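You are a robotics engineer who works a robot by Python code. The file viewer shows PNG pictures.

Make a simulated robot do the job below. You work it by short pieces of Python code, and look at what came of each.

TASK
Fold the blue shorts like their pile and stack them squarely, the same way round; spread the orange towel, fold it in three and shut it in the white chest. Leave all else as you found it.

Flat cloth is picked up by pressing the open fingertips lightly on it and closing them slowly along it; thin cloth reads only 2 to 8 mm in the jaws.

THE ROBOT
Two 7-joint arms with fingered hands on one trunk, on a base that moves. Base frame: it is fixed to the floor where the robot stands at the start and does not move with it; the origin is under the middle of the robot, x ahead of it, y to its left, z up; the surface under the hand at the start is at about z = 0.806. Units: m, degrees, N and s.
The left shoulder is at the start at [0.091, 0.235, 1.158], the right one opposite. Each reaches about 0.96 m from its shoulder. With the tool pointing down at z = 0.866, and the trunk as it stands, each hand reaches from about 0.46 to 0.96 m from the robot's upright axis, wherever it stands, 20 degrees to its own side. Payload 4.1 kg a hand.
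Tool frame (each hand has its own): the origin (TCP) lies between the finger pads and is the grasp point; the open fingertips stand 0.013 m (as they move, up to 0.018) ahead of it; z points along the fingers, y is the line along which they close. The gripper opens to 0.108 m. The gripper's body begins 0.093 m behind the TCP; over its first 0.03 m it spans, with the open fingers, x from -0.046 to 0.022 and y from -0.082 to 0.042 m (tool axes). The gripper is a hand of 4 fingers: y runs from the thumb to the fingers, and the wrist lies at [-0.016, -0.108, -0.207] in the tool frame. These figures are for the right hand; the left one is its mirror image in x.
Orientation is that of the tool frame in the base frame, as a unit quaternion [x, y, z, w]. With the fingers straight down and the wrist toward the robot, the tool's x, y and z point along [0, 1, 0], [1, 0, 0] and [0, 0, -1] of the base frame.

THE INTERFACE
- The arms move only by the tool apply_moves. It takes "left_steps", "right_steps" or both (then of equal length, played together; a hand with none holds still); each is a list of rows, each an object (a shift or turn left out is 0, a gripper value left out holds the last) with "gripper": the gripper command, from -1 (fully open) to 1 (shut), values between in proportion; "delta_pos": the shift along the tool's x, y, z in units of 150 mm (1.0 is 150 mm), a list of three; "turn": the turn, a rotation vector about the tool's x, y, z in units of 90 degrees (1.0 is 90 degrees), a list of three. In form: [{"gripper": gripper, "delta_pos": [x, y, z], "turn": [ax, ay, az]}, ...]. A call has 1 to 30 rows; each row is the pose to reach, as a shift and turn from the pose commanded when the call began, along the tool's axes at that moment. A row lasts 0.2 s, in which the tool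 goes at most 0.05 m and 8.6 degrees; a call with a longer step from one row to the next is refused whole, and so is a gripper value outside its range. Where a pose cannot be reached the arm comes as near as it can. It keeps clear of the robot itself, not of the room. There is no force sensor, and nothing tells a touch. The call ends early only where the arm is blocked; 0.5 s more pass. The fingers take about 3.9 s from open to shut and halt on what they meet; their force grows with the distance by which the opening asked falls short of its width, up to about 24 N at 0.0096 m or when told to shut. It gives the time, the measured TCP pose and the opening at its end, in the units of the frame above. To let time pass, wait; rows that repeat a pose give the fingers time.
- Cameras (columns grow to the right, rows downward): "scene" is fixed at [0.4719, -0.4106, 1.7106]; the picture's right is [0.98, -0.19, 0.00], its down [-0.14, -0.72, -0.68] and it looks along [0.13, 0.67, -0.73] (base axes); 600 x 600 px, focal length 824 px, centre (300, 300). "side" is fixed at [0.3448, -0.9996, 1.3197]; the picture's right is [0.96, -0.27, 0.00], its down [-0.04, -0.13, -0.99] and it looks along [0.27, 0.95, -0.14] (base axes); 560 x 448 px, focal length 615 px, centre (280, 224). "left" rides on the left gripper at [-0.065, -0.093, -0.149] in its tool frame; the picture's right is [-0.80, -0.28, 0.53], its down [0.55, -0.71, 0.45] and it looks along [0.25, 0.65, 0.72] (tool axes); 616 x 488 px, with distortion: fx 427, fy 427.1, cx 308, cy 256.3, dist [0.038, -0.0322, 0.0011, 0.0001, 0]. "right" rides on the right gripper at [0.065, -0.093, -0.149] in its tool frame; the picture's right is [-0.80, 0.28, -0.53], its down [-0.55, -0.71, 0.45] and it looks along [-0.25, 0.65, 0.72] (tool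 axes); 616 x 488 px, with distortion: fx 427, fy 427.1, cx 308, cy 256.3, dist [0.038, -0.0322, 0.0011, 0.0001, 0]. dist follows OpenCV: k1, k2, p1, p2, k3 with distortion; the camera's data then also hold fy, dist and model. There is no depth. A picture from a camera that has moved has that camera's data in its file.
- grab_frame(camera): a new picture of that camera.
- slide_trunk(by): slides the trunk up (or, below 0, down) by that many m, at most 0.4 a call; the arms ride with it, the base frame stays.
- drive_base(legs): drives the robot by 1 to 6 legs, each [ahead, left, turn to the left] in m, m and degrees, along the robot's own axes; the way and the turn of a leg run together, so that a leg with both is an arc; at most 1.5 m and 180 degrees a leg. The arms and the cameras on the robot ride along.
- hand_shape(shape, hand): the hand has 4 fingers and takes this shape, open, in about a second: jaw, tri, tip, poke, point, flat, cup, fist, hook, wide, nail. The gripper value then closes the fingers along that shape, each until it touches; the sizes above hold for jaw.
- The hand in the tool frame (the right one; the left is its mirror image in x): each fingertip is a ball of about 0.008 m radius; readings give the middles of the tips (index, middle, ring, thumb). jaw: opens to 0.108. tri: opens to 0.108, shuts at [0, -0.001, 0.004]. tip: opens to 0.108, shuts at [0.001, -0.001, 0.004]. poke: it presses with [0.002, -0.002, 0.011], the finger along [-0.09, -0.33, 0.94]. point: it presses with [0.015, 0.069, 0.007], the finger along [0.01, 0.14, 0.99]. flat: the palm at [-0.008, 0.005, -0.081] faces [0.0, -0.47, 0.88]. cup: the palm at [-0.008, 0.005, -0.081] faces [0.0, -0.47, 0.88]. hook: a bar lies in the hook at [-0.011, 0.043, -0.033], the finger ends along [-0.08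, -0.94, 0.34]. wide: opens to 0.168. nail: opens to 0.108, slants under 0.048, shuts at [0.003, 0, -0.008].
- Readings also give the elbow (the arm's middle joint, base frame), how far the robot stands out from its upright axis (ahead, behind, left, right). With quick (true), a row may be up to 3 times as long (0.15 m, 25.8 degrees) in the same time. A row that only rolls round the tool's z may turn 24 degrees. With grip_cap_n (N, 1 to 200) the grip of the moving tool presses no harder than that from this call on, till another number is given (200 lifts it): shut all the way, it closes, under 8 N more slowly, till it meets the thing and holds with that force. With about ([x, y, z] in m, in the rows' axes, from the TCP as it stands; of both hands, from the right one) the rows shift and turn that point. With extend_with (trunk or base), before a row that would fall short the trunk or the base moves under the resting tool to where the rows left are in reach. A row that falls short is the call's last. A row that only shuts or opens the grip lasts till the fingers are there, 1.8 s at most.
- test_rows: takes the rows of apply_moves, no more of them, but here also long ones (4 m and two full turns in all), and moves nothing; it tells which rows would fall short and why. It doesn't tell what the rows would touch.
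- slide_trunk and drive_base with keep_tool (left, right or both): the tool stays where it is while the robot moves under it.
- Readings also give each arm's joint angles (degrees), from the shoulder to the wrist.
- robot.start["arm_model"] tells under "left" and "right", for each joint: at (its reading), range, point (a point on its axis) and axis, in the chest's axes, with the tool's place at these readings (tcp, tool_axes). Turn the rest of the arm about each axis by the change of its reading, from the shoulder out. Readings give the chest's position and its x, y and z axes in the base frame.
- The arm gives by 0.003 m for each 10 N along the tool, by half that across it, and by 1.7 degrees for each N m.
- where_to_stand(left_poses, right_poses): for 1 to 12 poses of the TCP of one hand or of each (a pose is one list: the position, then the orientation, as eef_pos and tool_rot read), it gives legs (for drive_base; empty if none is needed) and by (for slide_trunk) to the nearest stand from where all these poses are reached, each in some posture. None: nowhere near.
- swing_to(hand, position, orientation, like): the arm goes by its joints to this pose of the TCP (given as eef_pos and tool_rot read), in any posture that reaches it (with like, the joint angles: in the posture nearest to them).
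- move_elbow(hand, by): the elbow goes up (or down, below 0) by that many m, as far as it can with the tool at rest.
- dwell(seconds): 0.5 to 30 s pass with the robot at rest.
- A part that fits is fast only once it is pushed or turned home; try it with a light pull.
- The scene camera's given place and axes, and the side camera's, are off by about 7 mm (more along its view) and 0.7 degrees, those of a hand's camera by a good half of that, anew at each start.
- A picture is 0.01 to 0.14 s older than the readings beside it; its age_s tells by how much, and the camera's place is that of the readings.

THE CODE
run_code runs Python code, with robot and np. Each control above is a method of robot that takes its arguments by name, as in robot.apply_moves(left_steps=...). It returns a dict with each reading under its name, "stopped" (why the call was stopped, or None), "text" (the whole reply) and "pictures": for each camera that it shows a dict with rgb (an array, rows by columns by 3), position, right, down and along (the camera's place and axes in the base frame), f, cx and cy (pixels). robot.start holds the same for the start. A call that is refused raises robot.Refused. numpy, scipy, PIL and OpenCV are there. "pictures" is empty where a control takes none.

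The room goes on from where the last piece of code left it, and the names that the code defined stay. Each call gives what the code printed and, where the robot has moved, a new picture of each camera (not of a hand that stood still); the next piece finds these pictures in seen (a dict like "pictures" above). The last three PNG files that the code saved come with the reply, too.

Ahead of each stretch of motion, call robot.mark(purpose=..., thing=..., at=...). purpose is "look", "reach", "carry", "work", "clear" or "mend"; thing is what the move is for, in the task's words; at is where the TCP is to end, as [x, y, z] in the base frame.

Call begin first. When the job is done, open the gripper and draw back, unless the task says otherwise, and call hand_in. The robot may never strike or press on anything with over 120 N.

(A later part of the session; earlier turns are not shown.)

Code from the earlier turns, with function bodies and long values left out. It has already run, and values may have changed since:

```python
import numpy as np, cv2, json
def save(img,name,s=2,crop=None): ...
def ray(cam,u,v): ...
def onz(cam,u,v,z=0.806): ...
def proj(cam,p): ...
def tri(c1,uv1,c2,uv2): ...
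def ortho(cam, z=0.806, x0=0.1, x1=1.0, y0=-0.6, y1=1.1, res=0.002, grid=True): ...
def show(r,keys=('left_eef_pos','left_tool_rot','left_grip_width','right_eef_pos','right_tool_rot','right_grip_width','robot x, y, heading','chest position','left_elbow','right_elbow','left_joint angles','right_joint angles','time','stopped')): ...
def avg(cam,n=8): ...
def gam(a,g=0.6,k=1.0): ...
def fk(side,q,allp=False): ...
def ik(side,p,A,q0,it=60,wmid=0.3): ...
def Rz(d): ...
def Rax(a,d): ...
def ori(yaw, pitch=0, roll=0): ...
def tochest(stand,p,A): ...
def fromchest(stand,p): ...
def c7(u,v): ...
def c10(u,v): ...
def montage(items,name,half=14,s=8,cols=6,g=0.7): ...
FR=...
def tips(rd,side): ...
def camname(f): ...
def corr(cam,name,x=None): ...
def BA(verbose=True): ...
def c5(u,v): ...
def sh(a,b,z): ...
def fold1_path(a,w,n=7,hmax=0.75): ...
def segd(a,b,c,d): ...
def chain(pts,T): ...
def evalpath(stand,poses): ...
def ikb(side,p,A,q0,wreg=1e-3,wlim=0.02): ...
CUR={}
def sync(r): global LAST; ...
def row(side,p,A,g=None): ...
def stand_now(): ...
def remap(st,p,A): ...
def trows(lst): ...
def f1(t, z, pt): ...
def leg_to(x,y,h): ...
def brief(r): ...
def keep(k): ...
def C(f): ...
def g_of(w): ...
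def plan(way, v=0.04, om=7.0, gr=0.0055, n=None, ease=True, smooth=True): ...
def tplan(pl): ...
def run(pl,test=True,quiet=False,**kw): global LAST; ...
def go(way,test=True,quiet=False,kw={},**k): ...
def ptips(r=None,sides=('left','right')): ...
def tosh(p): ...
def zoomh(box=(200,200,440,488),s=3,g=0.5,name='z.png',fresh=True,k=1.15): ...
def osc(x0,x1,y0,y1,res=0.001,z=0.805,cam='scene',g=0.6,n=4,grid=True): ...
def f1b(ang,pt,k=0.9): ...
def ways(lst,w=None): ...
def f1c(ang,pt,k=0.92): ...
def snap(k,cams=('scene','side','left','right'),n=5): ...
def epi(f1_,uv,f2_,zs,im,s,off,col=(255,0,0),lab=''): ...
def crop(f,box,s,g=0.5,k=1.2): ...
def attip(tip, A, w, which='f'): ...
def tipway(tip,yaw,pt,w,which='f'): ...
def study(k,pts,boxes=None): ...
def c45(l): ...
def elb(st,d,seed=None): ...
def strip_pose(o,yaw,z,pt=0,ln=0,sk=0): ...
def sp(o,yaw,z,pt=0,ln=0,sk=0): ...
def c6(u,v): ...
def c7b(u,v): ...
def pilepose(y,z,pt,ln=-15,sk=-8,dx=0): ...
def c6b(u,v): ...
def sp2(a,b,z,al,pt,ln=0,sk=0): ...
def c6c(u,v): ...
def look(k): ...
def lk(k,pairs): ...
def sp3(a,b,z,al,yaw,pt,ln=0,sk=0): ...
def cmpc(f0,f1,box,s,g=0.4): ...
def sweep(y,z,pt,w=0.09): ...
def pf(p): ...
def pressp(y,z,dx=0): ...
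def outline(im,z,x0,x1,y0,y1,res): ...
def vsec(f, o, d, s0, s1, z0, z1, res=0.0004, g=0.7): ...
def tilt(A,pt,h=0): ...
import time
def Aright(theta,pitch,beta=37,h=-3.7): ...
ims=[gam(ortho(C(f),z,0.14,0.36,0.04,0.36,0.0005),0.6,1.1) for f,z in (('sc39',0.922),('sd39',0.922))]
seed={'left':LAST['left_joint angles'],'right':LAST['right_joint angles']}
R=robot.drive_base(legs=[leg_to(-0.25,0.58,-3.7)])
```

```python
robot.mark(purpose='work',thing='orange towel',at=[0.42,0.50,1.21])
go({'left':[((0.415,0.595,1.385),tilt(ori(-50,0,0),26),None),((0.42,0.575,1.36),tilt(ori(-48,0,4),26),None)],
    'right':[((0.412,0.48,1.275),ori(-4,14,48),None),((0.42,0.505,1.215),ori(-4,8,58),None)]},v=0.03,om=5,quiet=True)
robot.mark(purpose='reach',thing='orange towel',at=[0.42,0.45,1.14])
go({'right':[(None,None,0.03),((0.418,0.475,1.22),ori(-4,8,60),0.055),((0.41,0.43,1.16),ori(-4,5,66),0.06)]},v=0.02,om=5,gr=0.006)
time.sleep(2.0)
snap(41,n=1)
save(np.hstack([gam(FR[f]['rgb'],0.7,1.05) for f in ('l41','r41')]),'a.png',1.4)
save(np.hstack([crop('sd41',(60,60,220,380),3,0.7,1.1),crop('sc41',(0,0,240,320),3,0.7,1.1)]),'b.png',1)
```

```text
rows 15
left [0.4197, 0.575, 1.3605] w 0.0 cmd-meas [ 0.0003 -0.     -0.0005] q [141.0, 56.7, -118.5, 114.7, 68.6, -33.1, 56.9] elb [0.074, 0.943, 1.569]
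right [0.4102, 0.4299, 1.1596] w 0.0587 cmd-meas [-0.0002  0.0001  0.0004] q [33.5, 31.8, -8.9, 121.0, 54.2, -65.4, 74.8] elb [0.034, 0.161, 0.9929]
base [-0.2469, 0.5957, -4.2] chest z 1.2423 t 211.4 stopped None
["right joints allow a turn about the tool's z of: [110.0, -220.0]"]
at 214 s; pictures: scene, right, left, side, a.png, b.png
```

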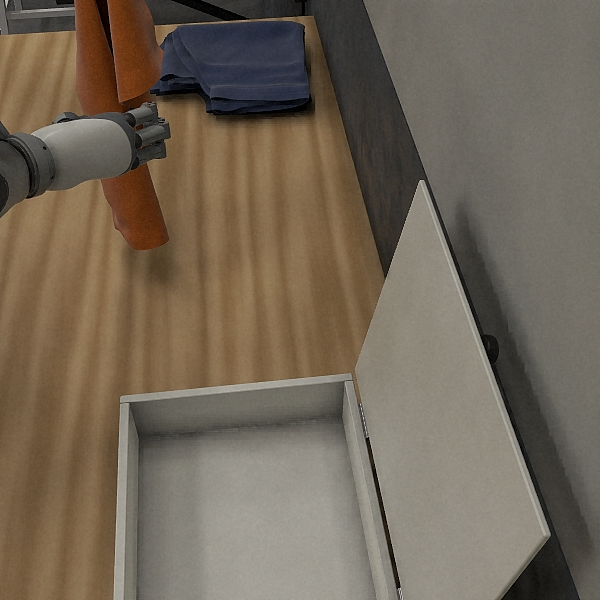

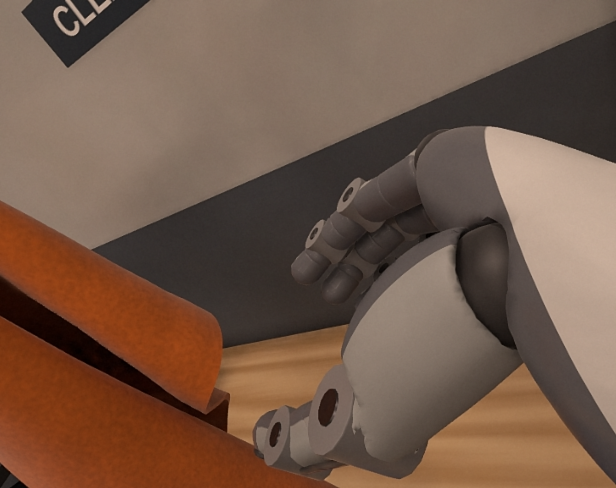

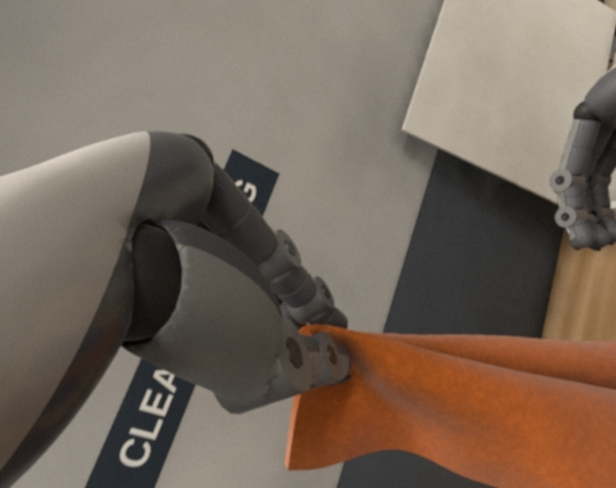

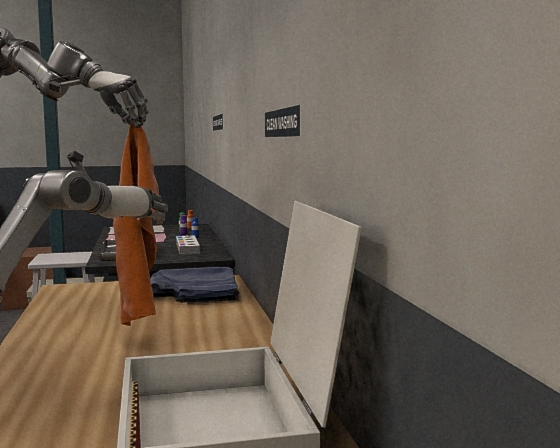

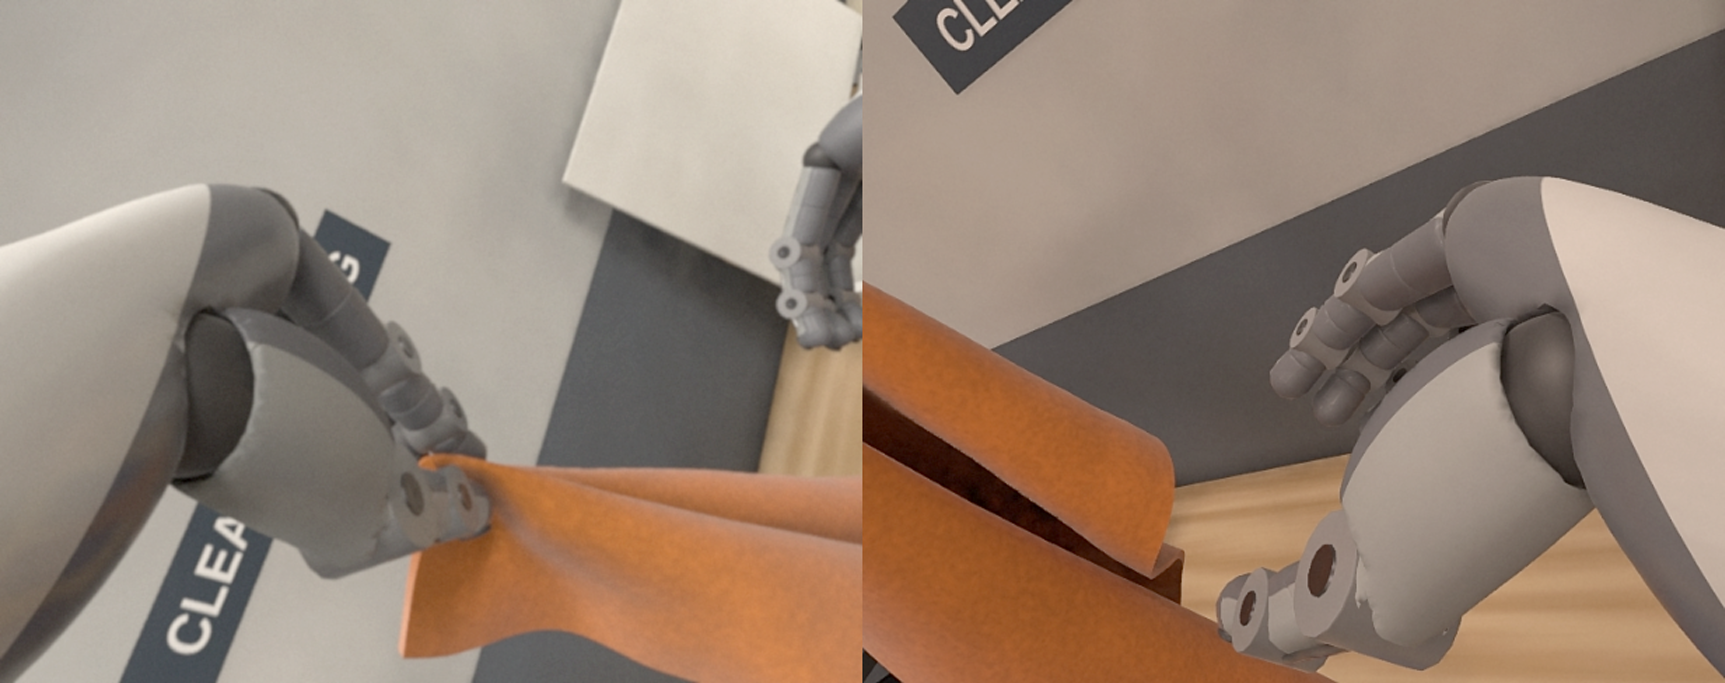

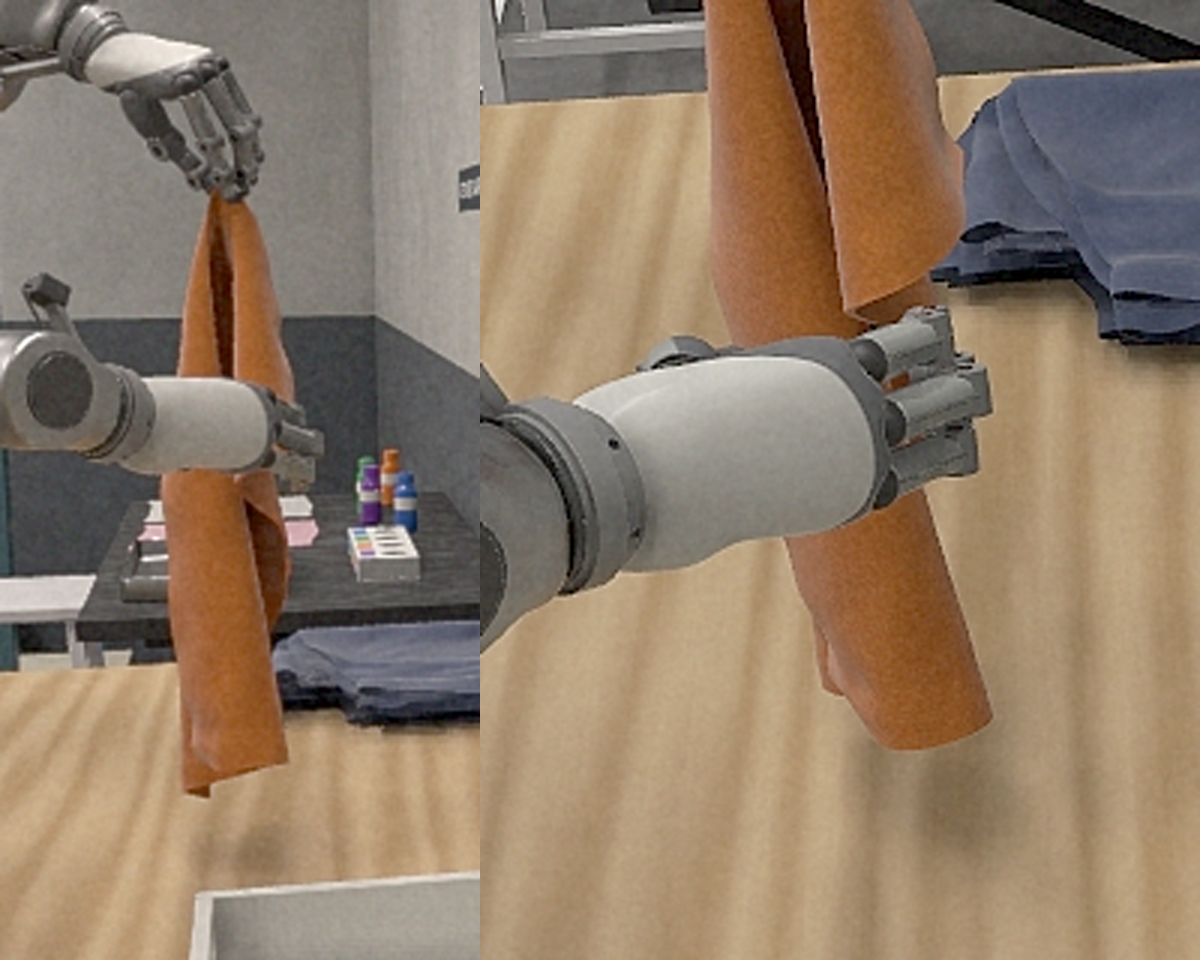

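```python
snap(42,n=3)
save(np.hstack([crop('sc42',(70,0,190,130),7,0.55,1.2),crop('sd42',(105,160,185,290),7,0.55,1.2)]),'a.png',1)
save(crop('r42',(0,180,300,488),4,0.5,1.2),'b.png',1)
save(crop('l42',(260,280,616,488),4,0.6,1.2),'c.png',1)
```

```text
at 217 s; pictures: a.png, b.png, c.png
```

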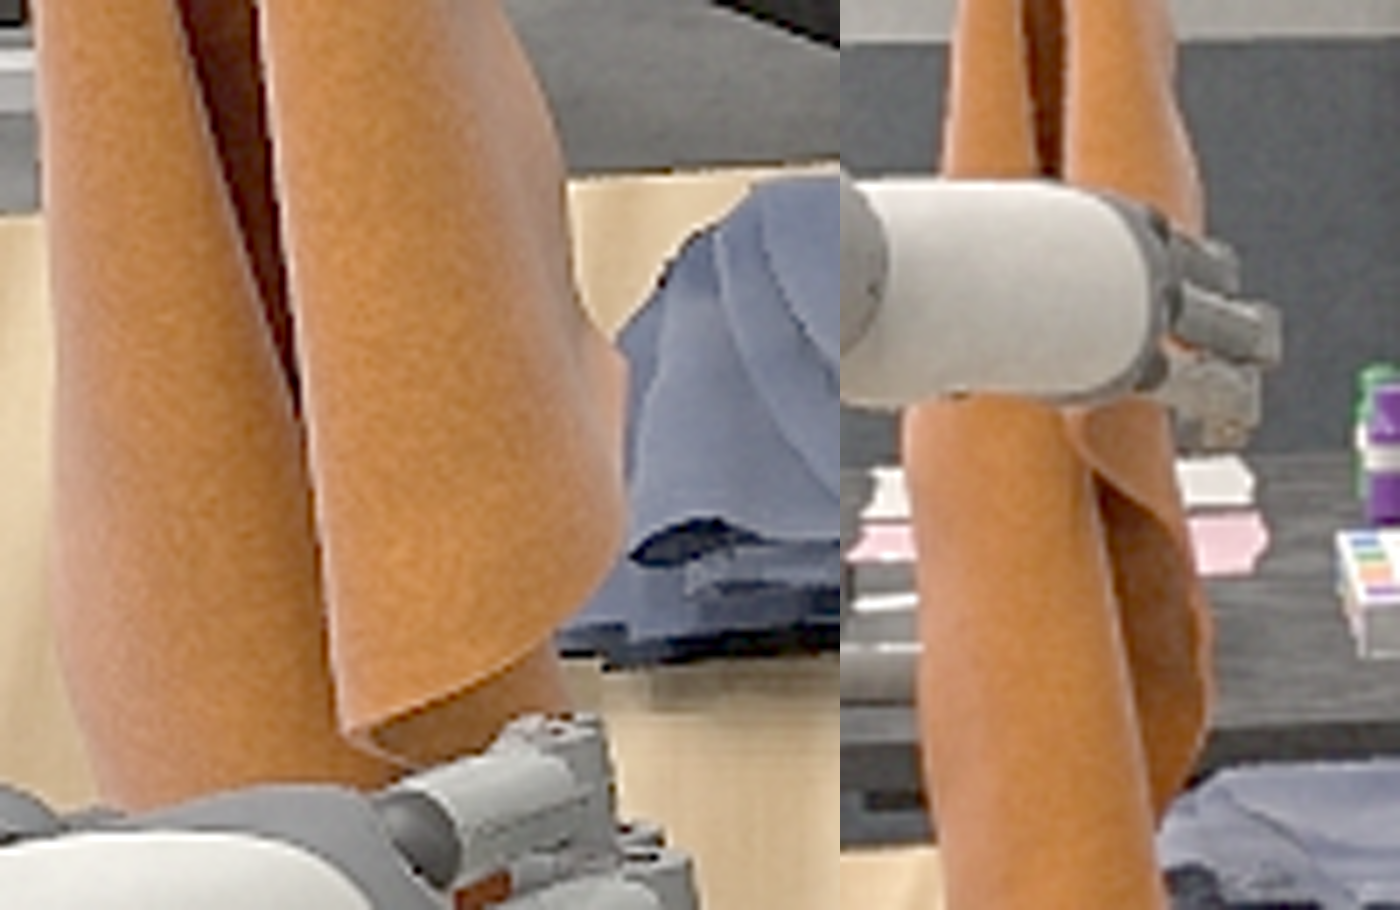

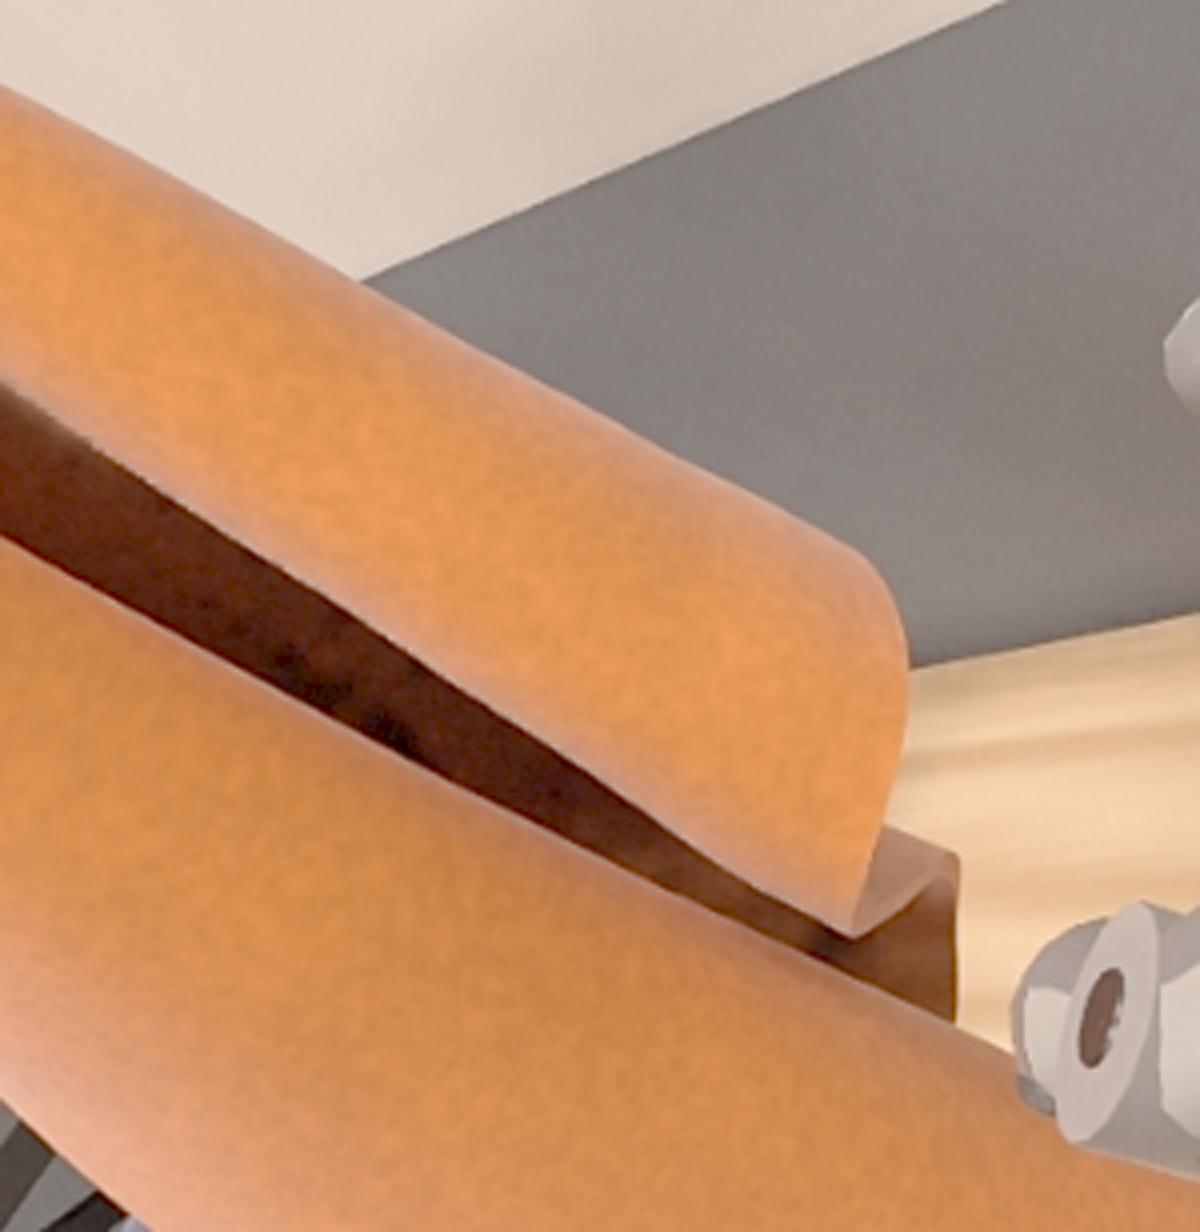

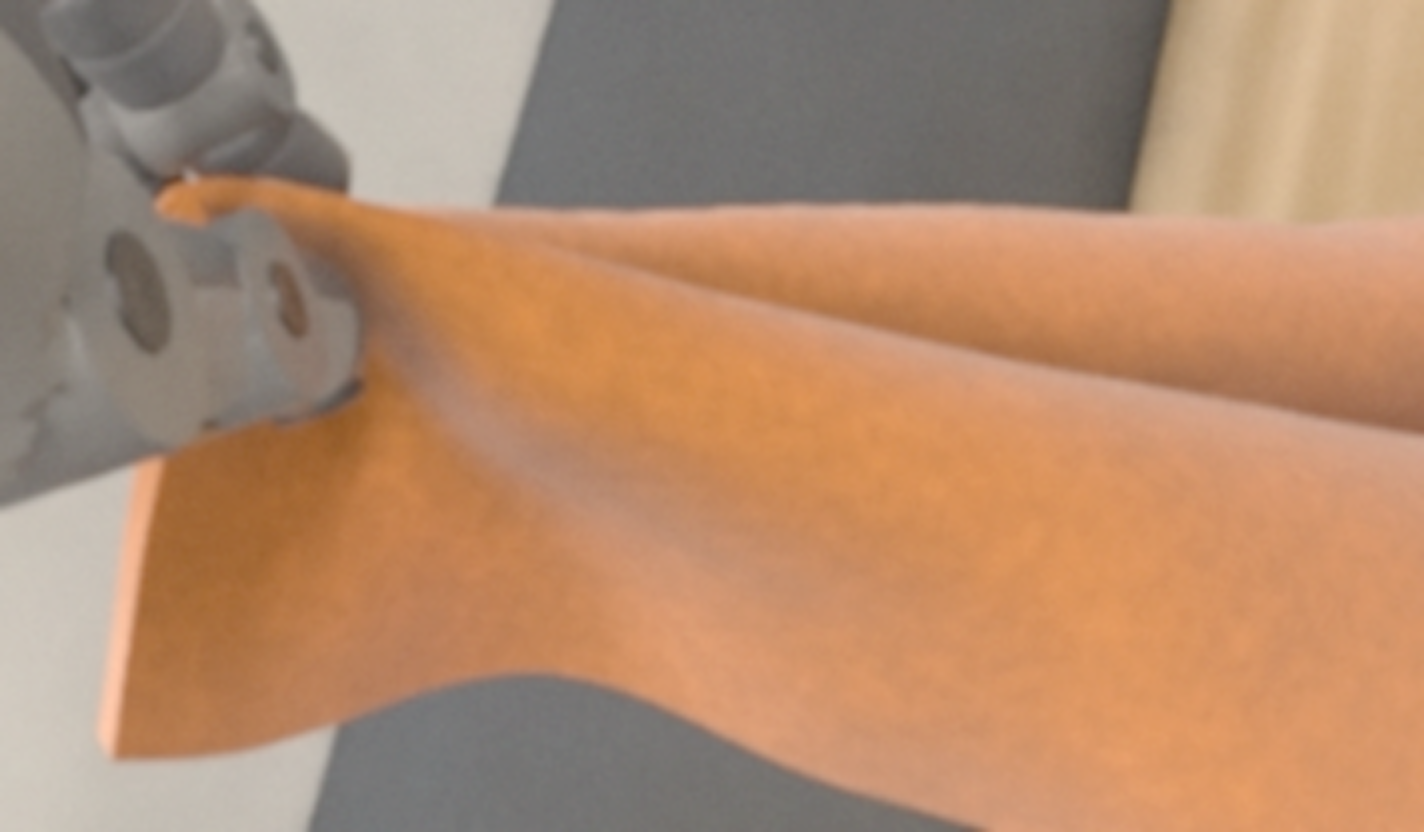

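```python
print('Ztip',tri(C('sc42'),(119.3,105),C('r42'),(213.8,414.3)))
for uv in [(140,96),(152,88),(158,78),(159.5,65),(158.9,50.7),(153,43),(150,25),(142,2)]:
    print(uv,[onz(C('sc42'),*uv,z).round(3).tolist() for z in (1.12,1.135,1.15,1.165)])
im=crop('r42',(0,180,300,488),4,0.5,1.2)
cols=[(255,0,0),(0,255,0),(0,0,255),(0,255,255),(255,0,255)]
for uv,c in zip([(140,96),(152,88),(158,78),(159.5,65),(158.9,50.7)],cols):
    P=np.array([onz(C('sc42'),*uv,z) for z in np.arange(1.10,1.19,0.01)])
    q,_=proj(C('r42'),P)
    for k,(u,v) in enumerate(q):
        cv2.circle(im,(int(u*4),int((v-180)*4)),3,c,-1); cv2.putText(im,'%d'%(10+k),(int(u*4)+3,int((v-180)*4)),0,0.4,c,1)
save(im,'b.png',1)
print(np.round(C('r42')['position'],3))
```

```text
Ztip (array([0.4124, 0.5166, 1.1181]), np.float64(0.002725469451639216))
(140, 96) [[0.44, 0.532, 1.12], [0.441, 0.508, 1.135], [0.442, 0.484, 1.15], [0.443, 0.461, 1.165]]
(152, 88) [[0.456, 0.548, 1.12], [0.457, 0.524, 1.135], [0.457, 0.499, 1.15], [0.458, 0.475, 1.165]]
(158, 78) [[0.466, 0.57, 1.12], [0.466, 0.546, 1.135], [0.466, 0.521, 1.15], [0.466, 0.496, 1.165]]
(159.5, 65) [[0.47, 0.602, 1.12], [0.47, 0.577, 1.135], [0.47, 0.551, 1.15], [0.47, 0.526, 1.165]]
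(158.9, 50.7) [[0.472, 0.64, 1.12], [0.472, 0.613, 1.135], [0.472, 0.587, 1.15], [0.472, 0.56, 1.165]]
(153, 43) [[0.465, 0.662, 1.12], [0.465, 0.635, 1.135], [0.466, 0.608, 1.15], [0.466, 0.581, 1.165]]
(150, 25) [[0.464, 0.713, 1.12], [0.464, 0.685, 1.135], [0.465, 0.657, 1.15], [0.465, 0.629, 1.165]]
(142, 2) [[0.456, 0.785, 1.12], [0.457, 0.755, 1.135], [0.457, 0.725, 1.15], [0.458, 0.695, 1.165]]
[0.299 0.339 1.271]
at 217 s; pictures: b.png
```

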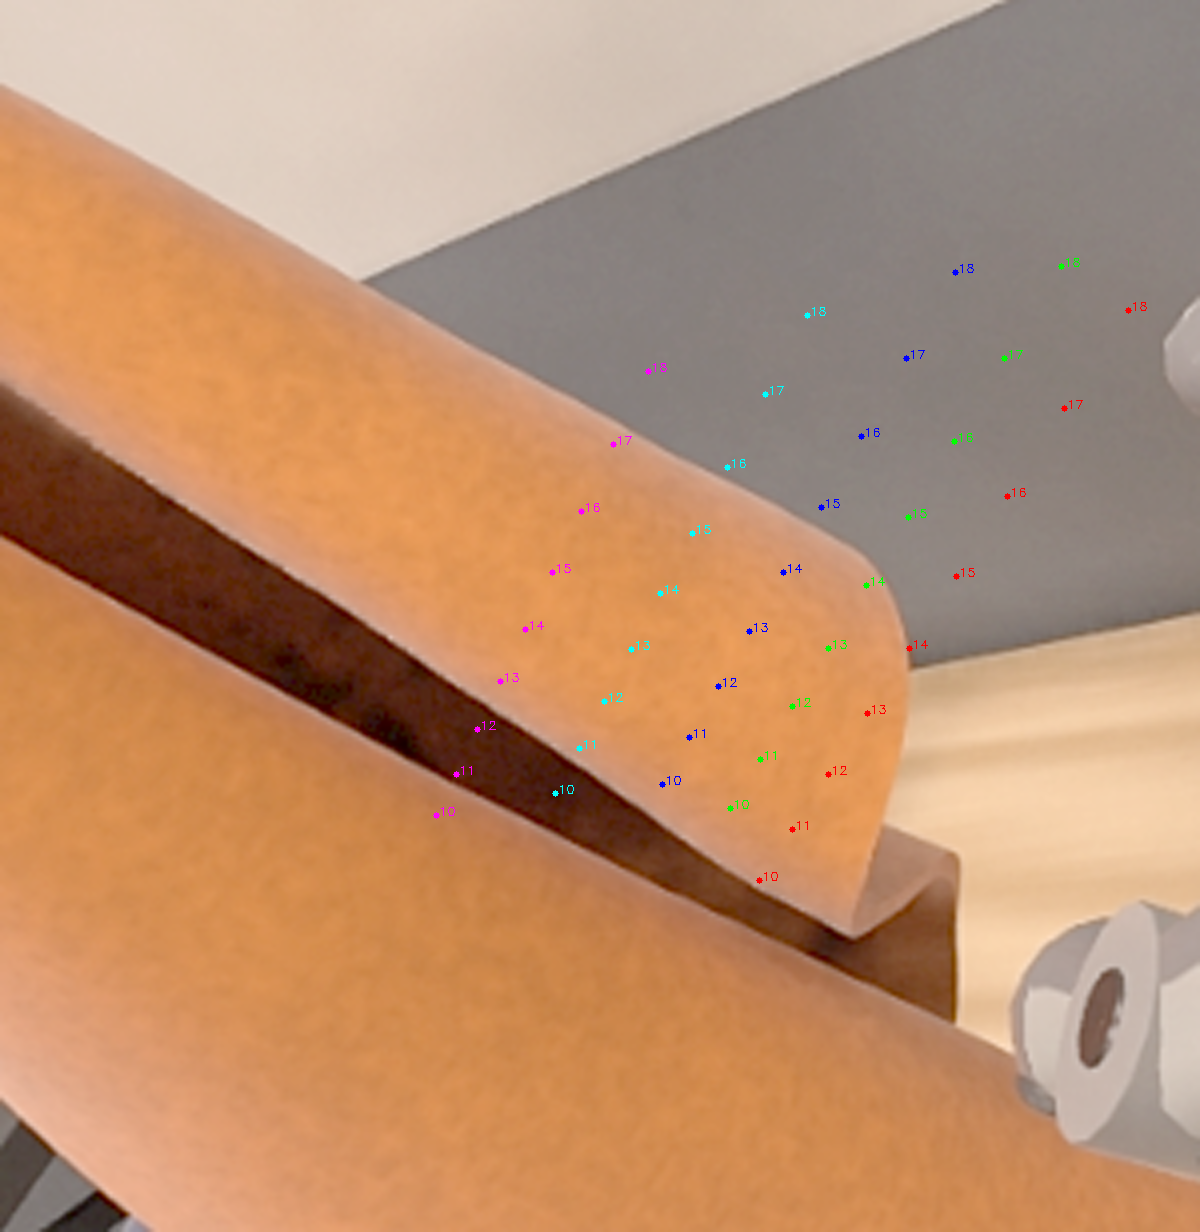

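```python
seed={'left':LAST['left_joint angles'],'right':LAST['right_joint angles']}
st=stand_now(); ALn=CUR['left'][1].copy()
for P in ([0.36,0.56,1.36],[0.32,0.54,1.36]):
  for rot in (-70,-90,-110):
    rel=Rz(rot)@np.array([0.052,0.005,-0.197])
    yaw=88+rot+90-40
    d={'left':(np.array(P),Rz(rot)@ALn),'right':(np.array(P)+rel,ori(yaw,0,75))}
    print(P,rot,yaw,elb(st,d,seed))
    print('    ',trows([(st,d)])[:200])
```

```text
[0.36, 0.56, 1.36] -70 68 [('l', 0.0, 25, [128, 57, -121, 86, 13, 57, 69], [0.13, 0.96, 1.51]), ('r', 0.0, 7, [70, 23, -21, 49, 125, -107, 9], [0.2, 0.27, 1.17])]
     every row is in reach
[0.36, 0.56, 1.36] -90 48 [('l', 0.0, 28, [122, 48, -119, 69, 13, 81, 59], [0.17, 0.91, 1.49]), ('r', 0.0, 23, [52, 24, -6, 83, 111, -91, 31], [0.14, 0.23, 1.06])]
     every row is in reach
[0.36, 0.56, 1.36] -110 28 [('l', 0.0, 8, [117, 37, -118, 48, 13, 107, 50], [0.2, 0.85, 1.45]), ('r', 0.0, 36, [39, 25, -4, 108, 94, -76, 49], [0.08, 0.2, 1.0])]
     every row is in reach
[0.32, 0.54, 1.36] -70 68 [('l', 0.0, 26, [131, 58, -121, 94, 14, 51, 70], [0.11, 0.96, 1.52]), ('r', 0.0, 11, [62, 28, -19, 66, 128, -104, 17], [0.17, 0.23, 1.12])]
     every row is in reach
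[0.32, 0.54, 1.36] -90 48 [('l', 0.0, 28, [125, 51, -118, 79, 13, 74, 60], [0.15, 0.92, 1.5]), ('r', 0.0, 24, [46, 27, -5, 93, 114, -90, 35], [0.11, 0.2, 1.04])]
     every row is in reach
[0.32, 0.54, 1.36] -110 28 [('l', 0.0, 17, [121, 41, -116, 62, 12, 97, 51], [0.19, 0.87, 1.48]), ('r', 0.0, 28, [34, 28, -2, 115, 97, -76, 52], [0.05, 0.18, 0.99])]
     every row is in reach
at 221 s; pictures: scene, side
```

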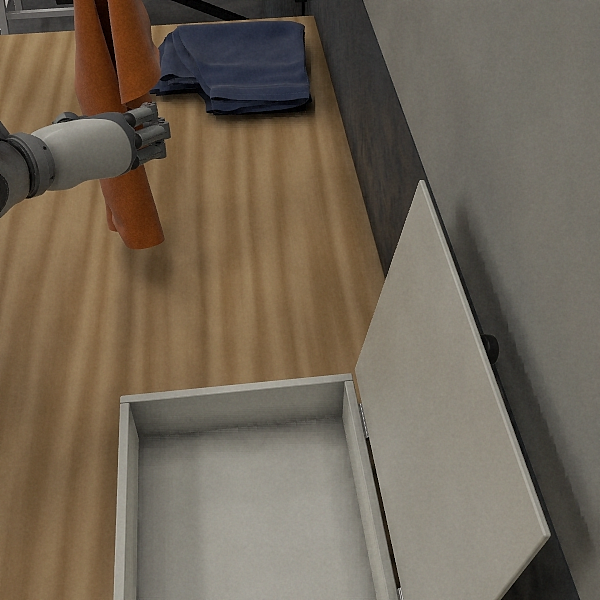

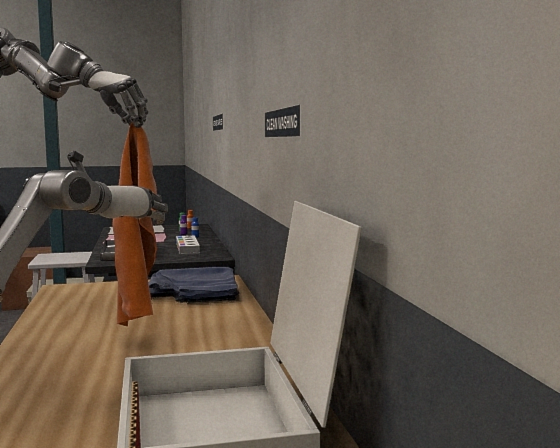

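```python
robot.mark(purpose='reach',thing='orange towel',at=[0.37,0.51,1.165])
P0=CUR['left'][0].copy(); P1=np.array([0.36,0.57,1.36])
way={'left':[((P0+P1)/2,Rz(-50)@ALn,None),(P1,Rz(-100)@ALn,None)],'right':[((0.415,0.425,1.17),ori(17,3,69),0.05),((0.425,0.44,1.18),ori(38,0,72),0.045)]}
pl=plan(way,v=0.02,om=6); print(tplan(pl)[:300])
sd=dict(seed)
for i in range(0,len(pl['left']),3):
    o=elb(st,{'left':pl['left'][i][:2]},sd); sd['left']=o[0][3]; print(i,o)
r=run(pl)
time.sleep(2.5)
snap(43,n=1)
save(np.hstack([gam(FR[f]['rgb'],0.7,1.05) for f in ('l43','r43')]),'a.png',1.4)
save(np.hstack([crop('sd43',(40,60,200,380),3,0.7,1.1),crop('sc43',(0,0,240,320),3,0.7,1.1)]),'b.png',1)
```

```text
every row is in reach
0 [('l', 0.0, 29, [133, 59, -107, 114, 70, -38, 49], [0.1, 0.96, 1.54])]
3 [('l', 0.0, 30, [125, 64, -97, 113, 89, -31, 18], [0.11, 1.0, 1.5])]
6 [('l', 0.0, 37, [110, 64, -74, 106, 114, -40, -20], [0.14, 1.02, 1.45])]
9 [('l', 0.0, 37, [96, 58, -53, 96, 126, -58, -43], [0.18, 1.0, 1.38])]
12 [('l', 0.0, 33, [90, 47, -37, 85, 130, -79, -58], [0.22, 0.96, 1.34])]
15 [('l', 0.0, 18, [91, 40, -32, 71, 136, -96, -70], [0.23, 0.91, 1.33])]
rows 18
left [0.3601, 0.5697, 1.3602] w 0.0 cmd-meas [-0.0001  0.0003 -0.0002] q [98.2, 42.4, -45.9, 65.9, 147.6, -97.3, -81.3] elb [0.22, 0.908, 1.378]
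right [0.4255, 0.4402, 1.1806] w 0.0449 cmd-meas [-0.0005 -0.0002 -0.0006] q [56.2, 30.5, -5.4, 74.3, 108.8, -89.7, 27.2] elb [0.14, 0.194, 1.104]
base [-0.247, 0.5957, -4.2] chest z 1.2428 t 225.6 stopped None
["left joints allow a turn about the tool's z of: [30.0, -270.0]", "right joints allow a turn about the tool's z of: [100.0, -60.0]"]
at 228 s; pictures: scene, right, left, side, a.png, b.png
```

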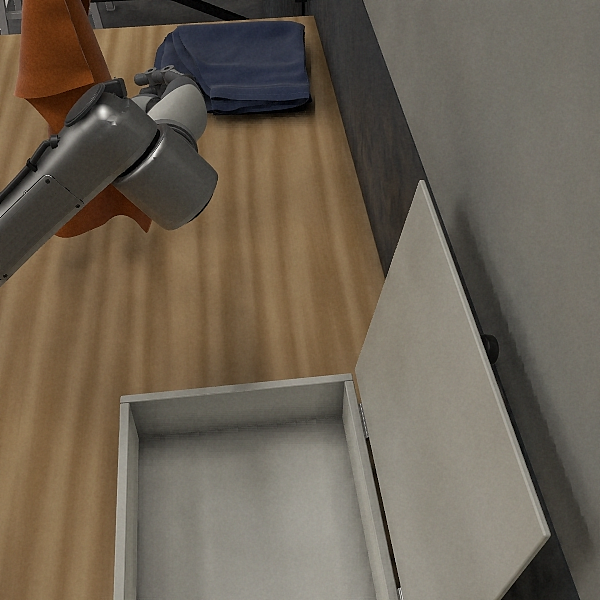

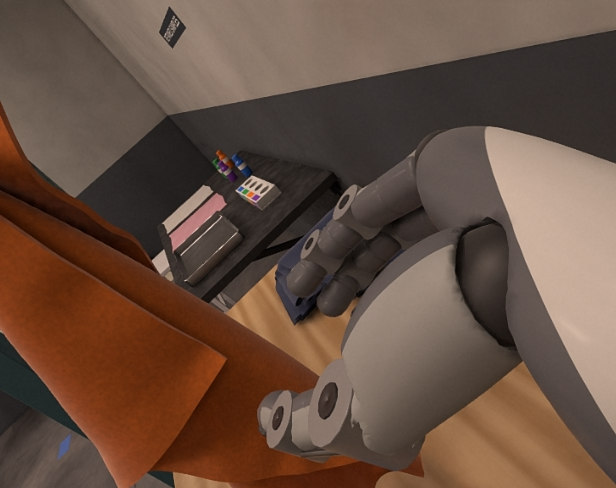

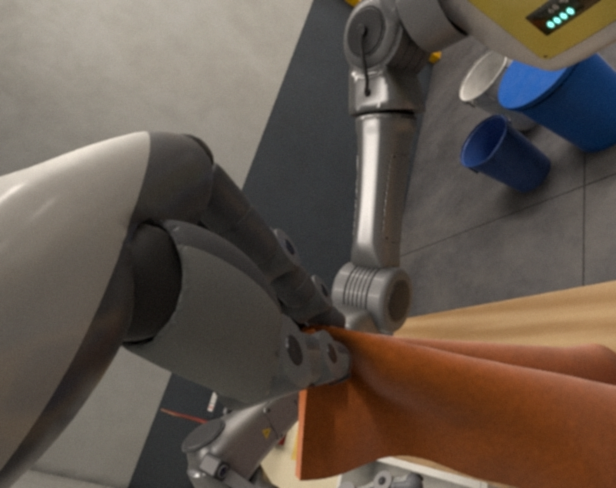

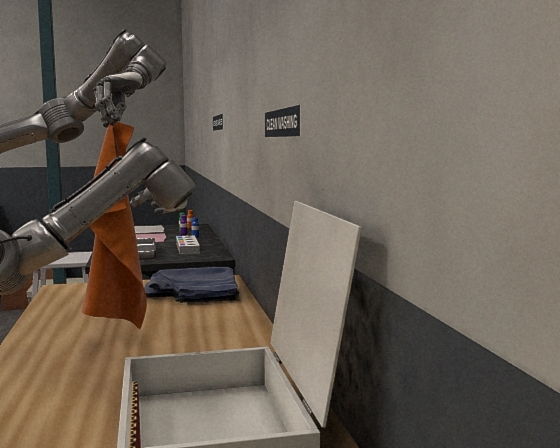

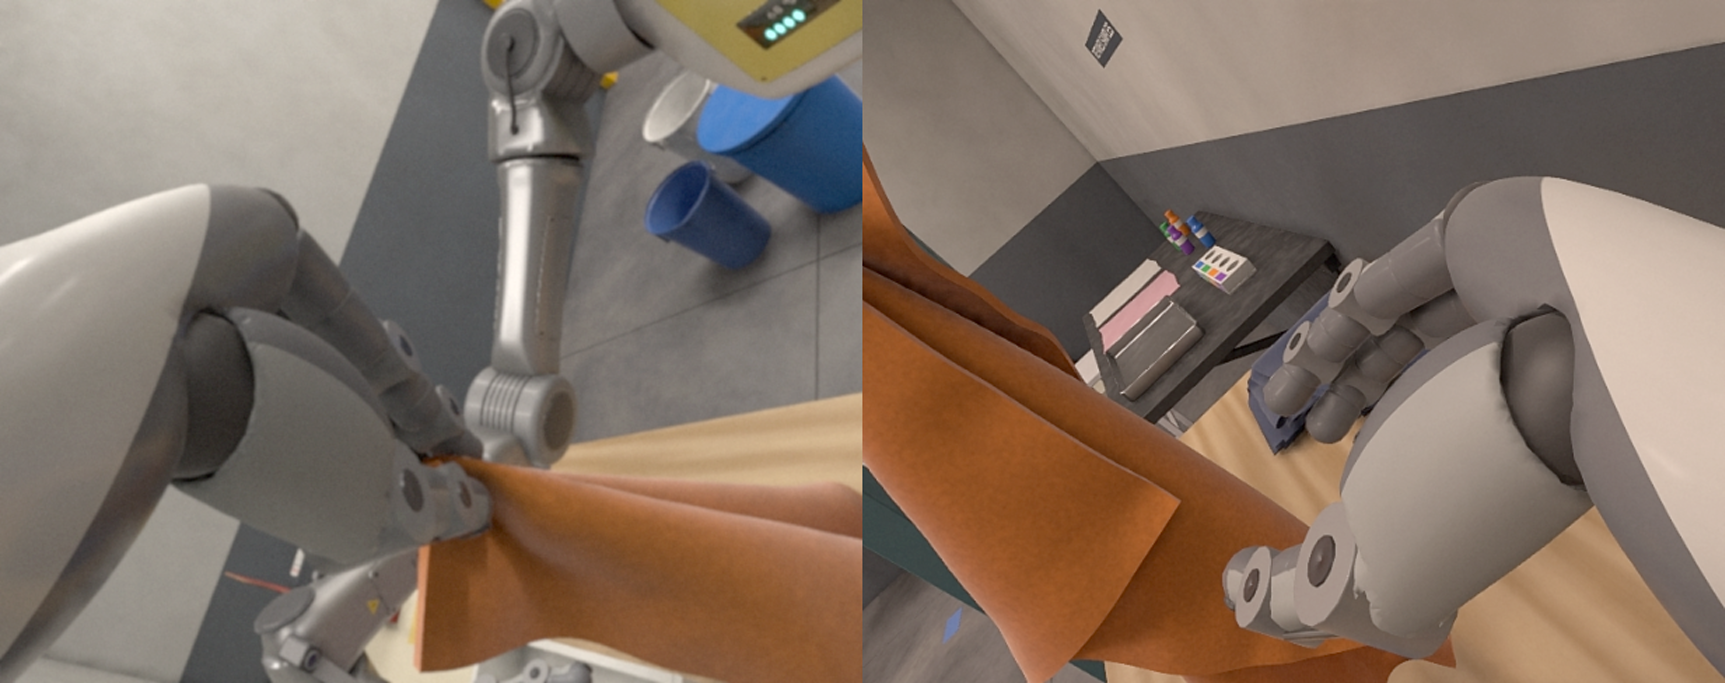

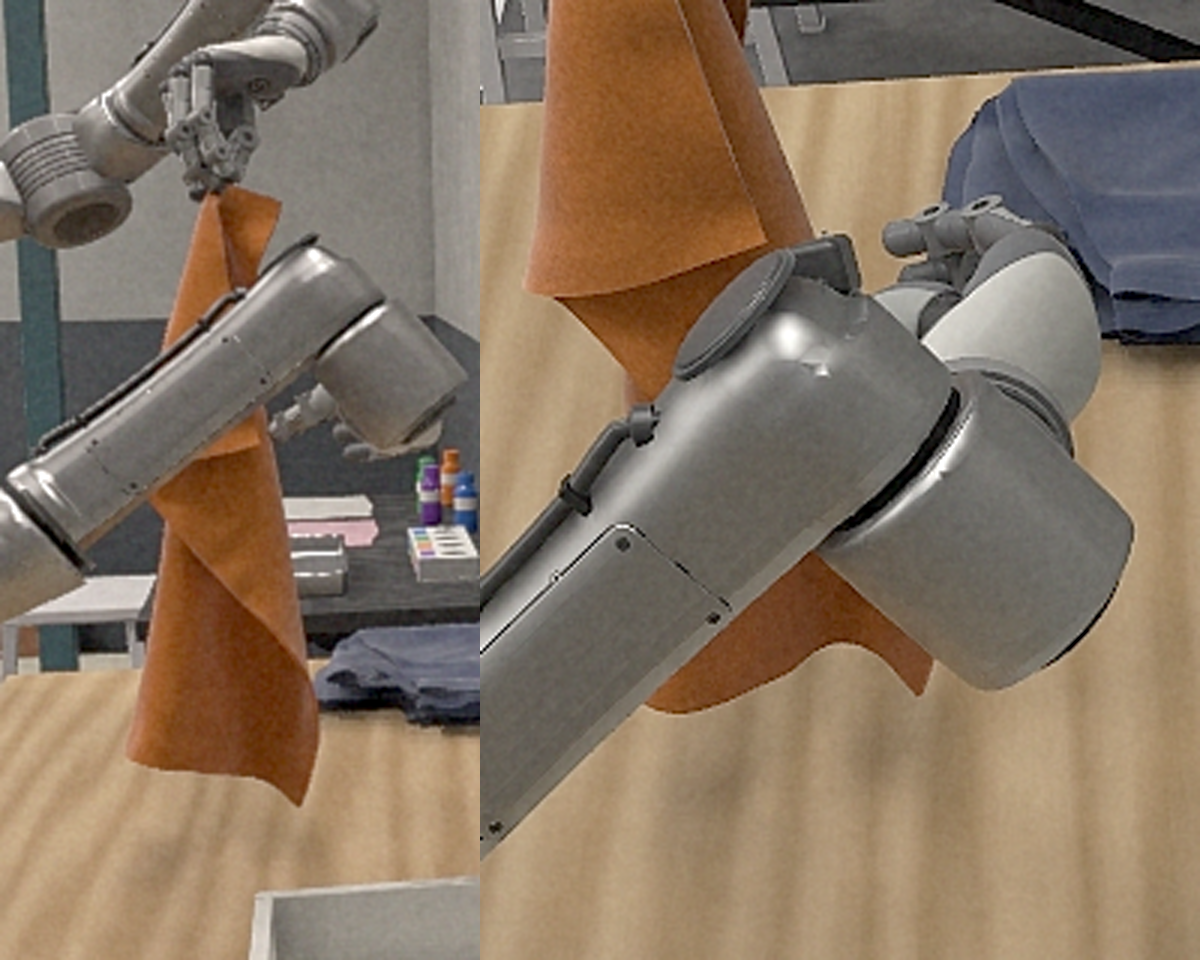

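```python
snap(44,('scene','right'),n=1); time.sleep(0.4); snap(45,('scene','right'),n=1)
save(np.vstack([np.hstack([crop('sc%d'%k,(0,0,130,120),5,0.55,1.2),crop('r%d'%k,(0,188,300,488),2,0.55,1.2)]) for k in (44,45)]),'a.png',1)
```

```text
at 230 s; pictures: a.png
```

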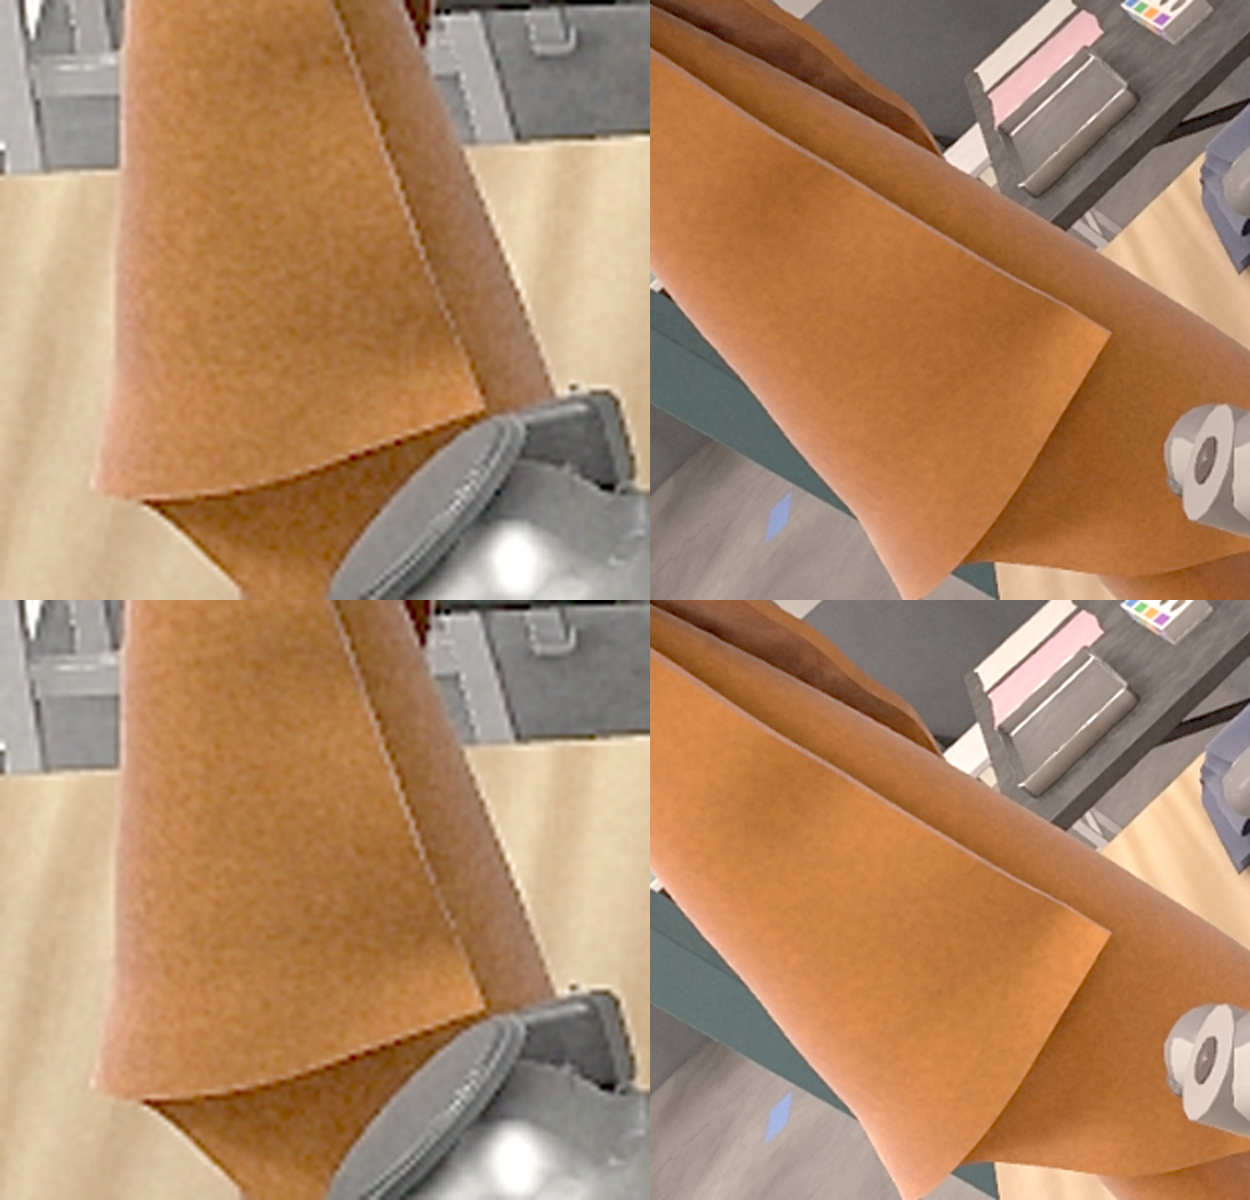

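```python
cs,cr=C('sc45'),C('r45')
S=lambda x,y:(x/5-0.4,(y-600)/5-0.4); Rr=lambda x,y:((x-650)/2-0.25,188+(y-600)/2-0.25)
Acor,e=tri(cs,S(486,1008),cr,Rr(1111,934)); print('A',Acor,e)
def curve3(c1,uvs,c2,poly):
    poly=np.array(poly,float); t=np.linspace(0,len(poly)-1,200)
    P=np.stack([np.interp(t,np.arange(len(poly)),poly[:,i]) for i in range(2)],1)
    out=[]
    for uv in uvs:
        rs=[tri(c1,uv,c2,tuple(p)) for p in P]; k=int(np.argmin([r[1] for r in rs])); out.append((rs[k][0].round(4).tolist(),round(float(rs[k][1]),4),k))
    return out
print('AB',curve3(cs,[S(460,945),S(425,850),S(385,745),S(340,620)],cr,[Rr(1111,934),Rr(1030,885),Rr(900,812),Rr(760,725),Rr(650,652)]))
print('AD',curve3(cs,[S(420,1028),S(340,1058),S(260,1085),S(170,1098)],cr,[Rr(1111,934),Rr(1060,1010),Rr(1015,1085),Rr(970,1150),Rr(920,1198)]))
print('inner sil',curve3(cs,[S(550,980),S(500,850),S(450,730)],cr,[Rr(1250,972),Rr(1100,875),Rr(950,775),Rr(800,682)]))
print(np.round(cr['position'],3))
```

```text
A [0.3927 0.4984 1.1677] 0.0004800668701492557
AB [([0.3891, 0.5065, 1.1807], 0.0001, 31), ([0.3863, 0.5001, 1.2101], 0.0001, 71), ([0.3822, 0.5019, 1.2364], 0.0, 108), ([0.3774, 0.5101, 1.2633], 0.0, 148)]
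AD [([0.3758, 0.5028, 1.1616], 0.0, 33), ([0.3576, 0.4863, 1.1658], 0.0, 85), ([0.3398, 0.4718, 1.1698], 0.0001, 149), ([0.3064, 0.5415, 1.1256], 0.0003, 149)]
inner sil [([0.4223, 0.3171, 1.2821], 0.0001, 199), ([0.4127, 0.377, 1.2769], 0.0008, 199), ([0.4024, 0.439, 1.2715], 0.0008, 199)]
[0.427 0.29  1.284]
at 230 s; pictures: none, as the robot has not moved
```

```python
snap(46,('scene','right','side','left'),n=3)
im=crop('sd46',(85,170,160,235),14,0.55,1.2)
for z in np.arange(1.12,1.185,0.01):
    p=onz(C('sc45'),*S(486,1008),z); q,_=proj(C('sd46'),np.array([p])); print(z.round(2),p.round(4),q.round(1))
    u,v=((q[0]-[85,170]+0.5)*14).astype(int); cv2.circle(im,(u,v),3,(0,255,0),-1); cv2.putText(im,'%.2f'%z,(u+5,v),0,0.5,(0,255,0),1)
save(im,'a.png',1)
```

```text
1.12 [0.3856 0.5777 1.12  ] [[124.5 219.5]]
1.13 [0.3871 0.5612 1.13  ] [[125.2 216.3]]
1.14 [0.3886 0.5446 1.14  ] [[125.9 213. ]]
1.15 [0.3901 0.528  1.15  ] [[126.6 209.6]]
1.16 [0.3916 0.5115 1.16  ] [[127.4 206.2]]
1.17 [0.3931 0.4949 1.17  ] [[128.1 202.7]]
1.18 [0.3946 0.4784 1.18  ] [[128.9 199. ]]
at 230 s; pictures: a.png
```

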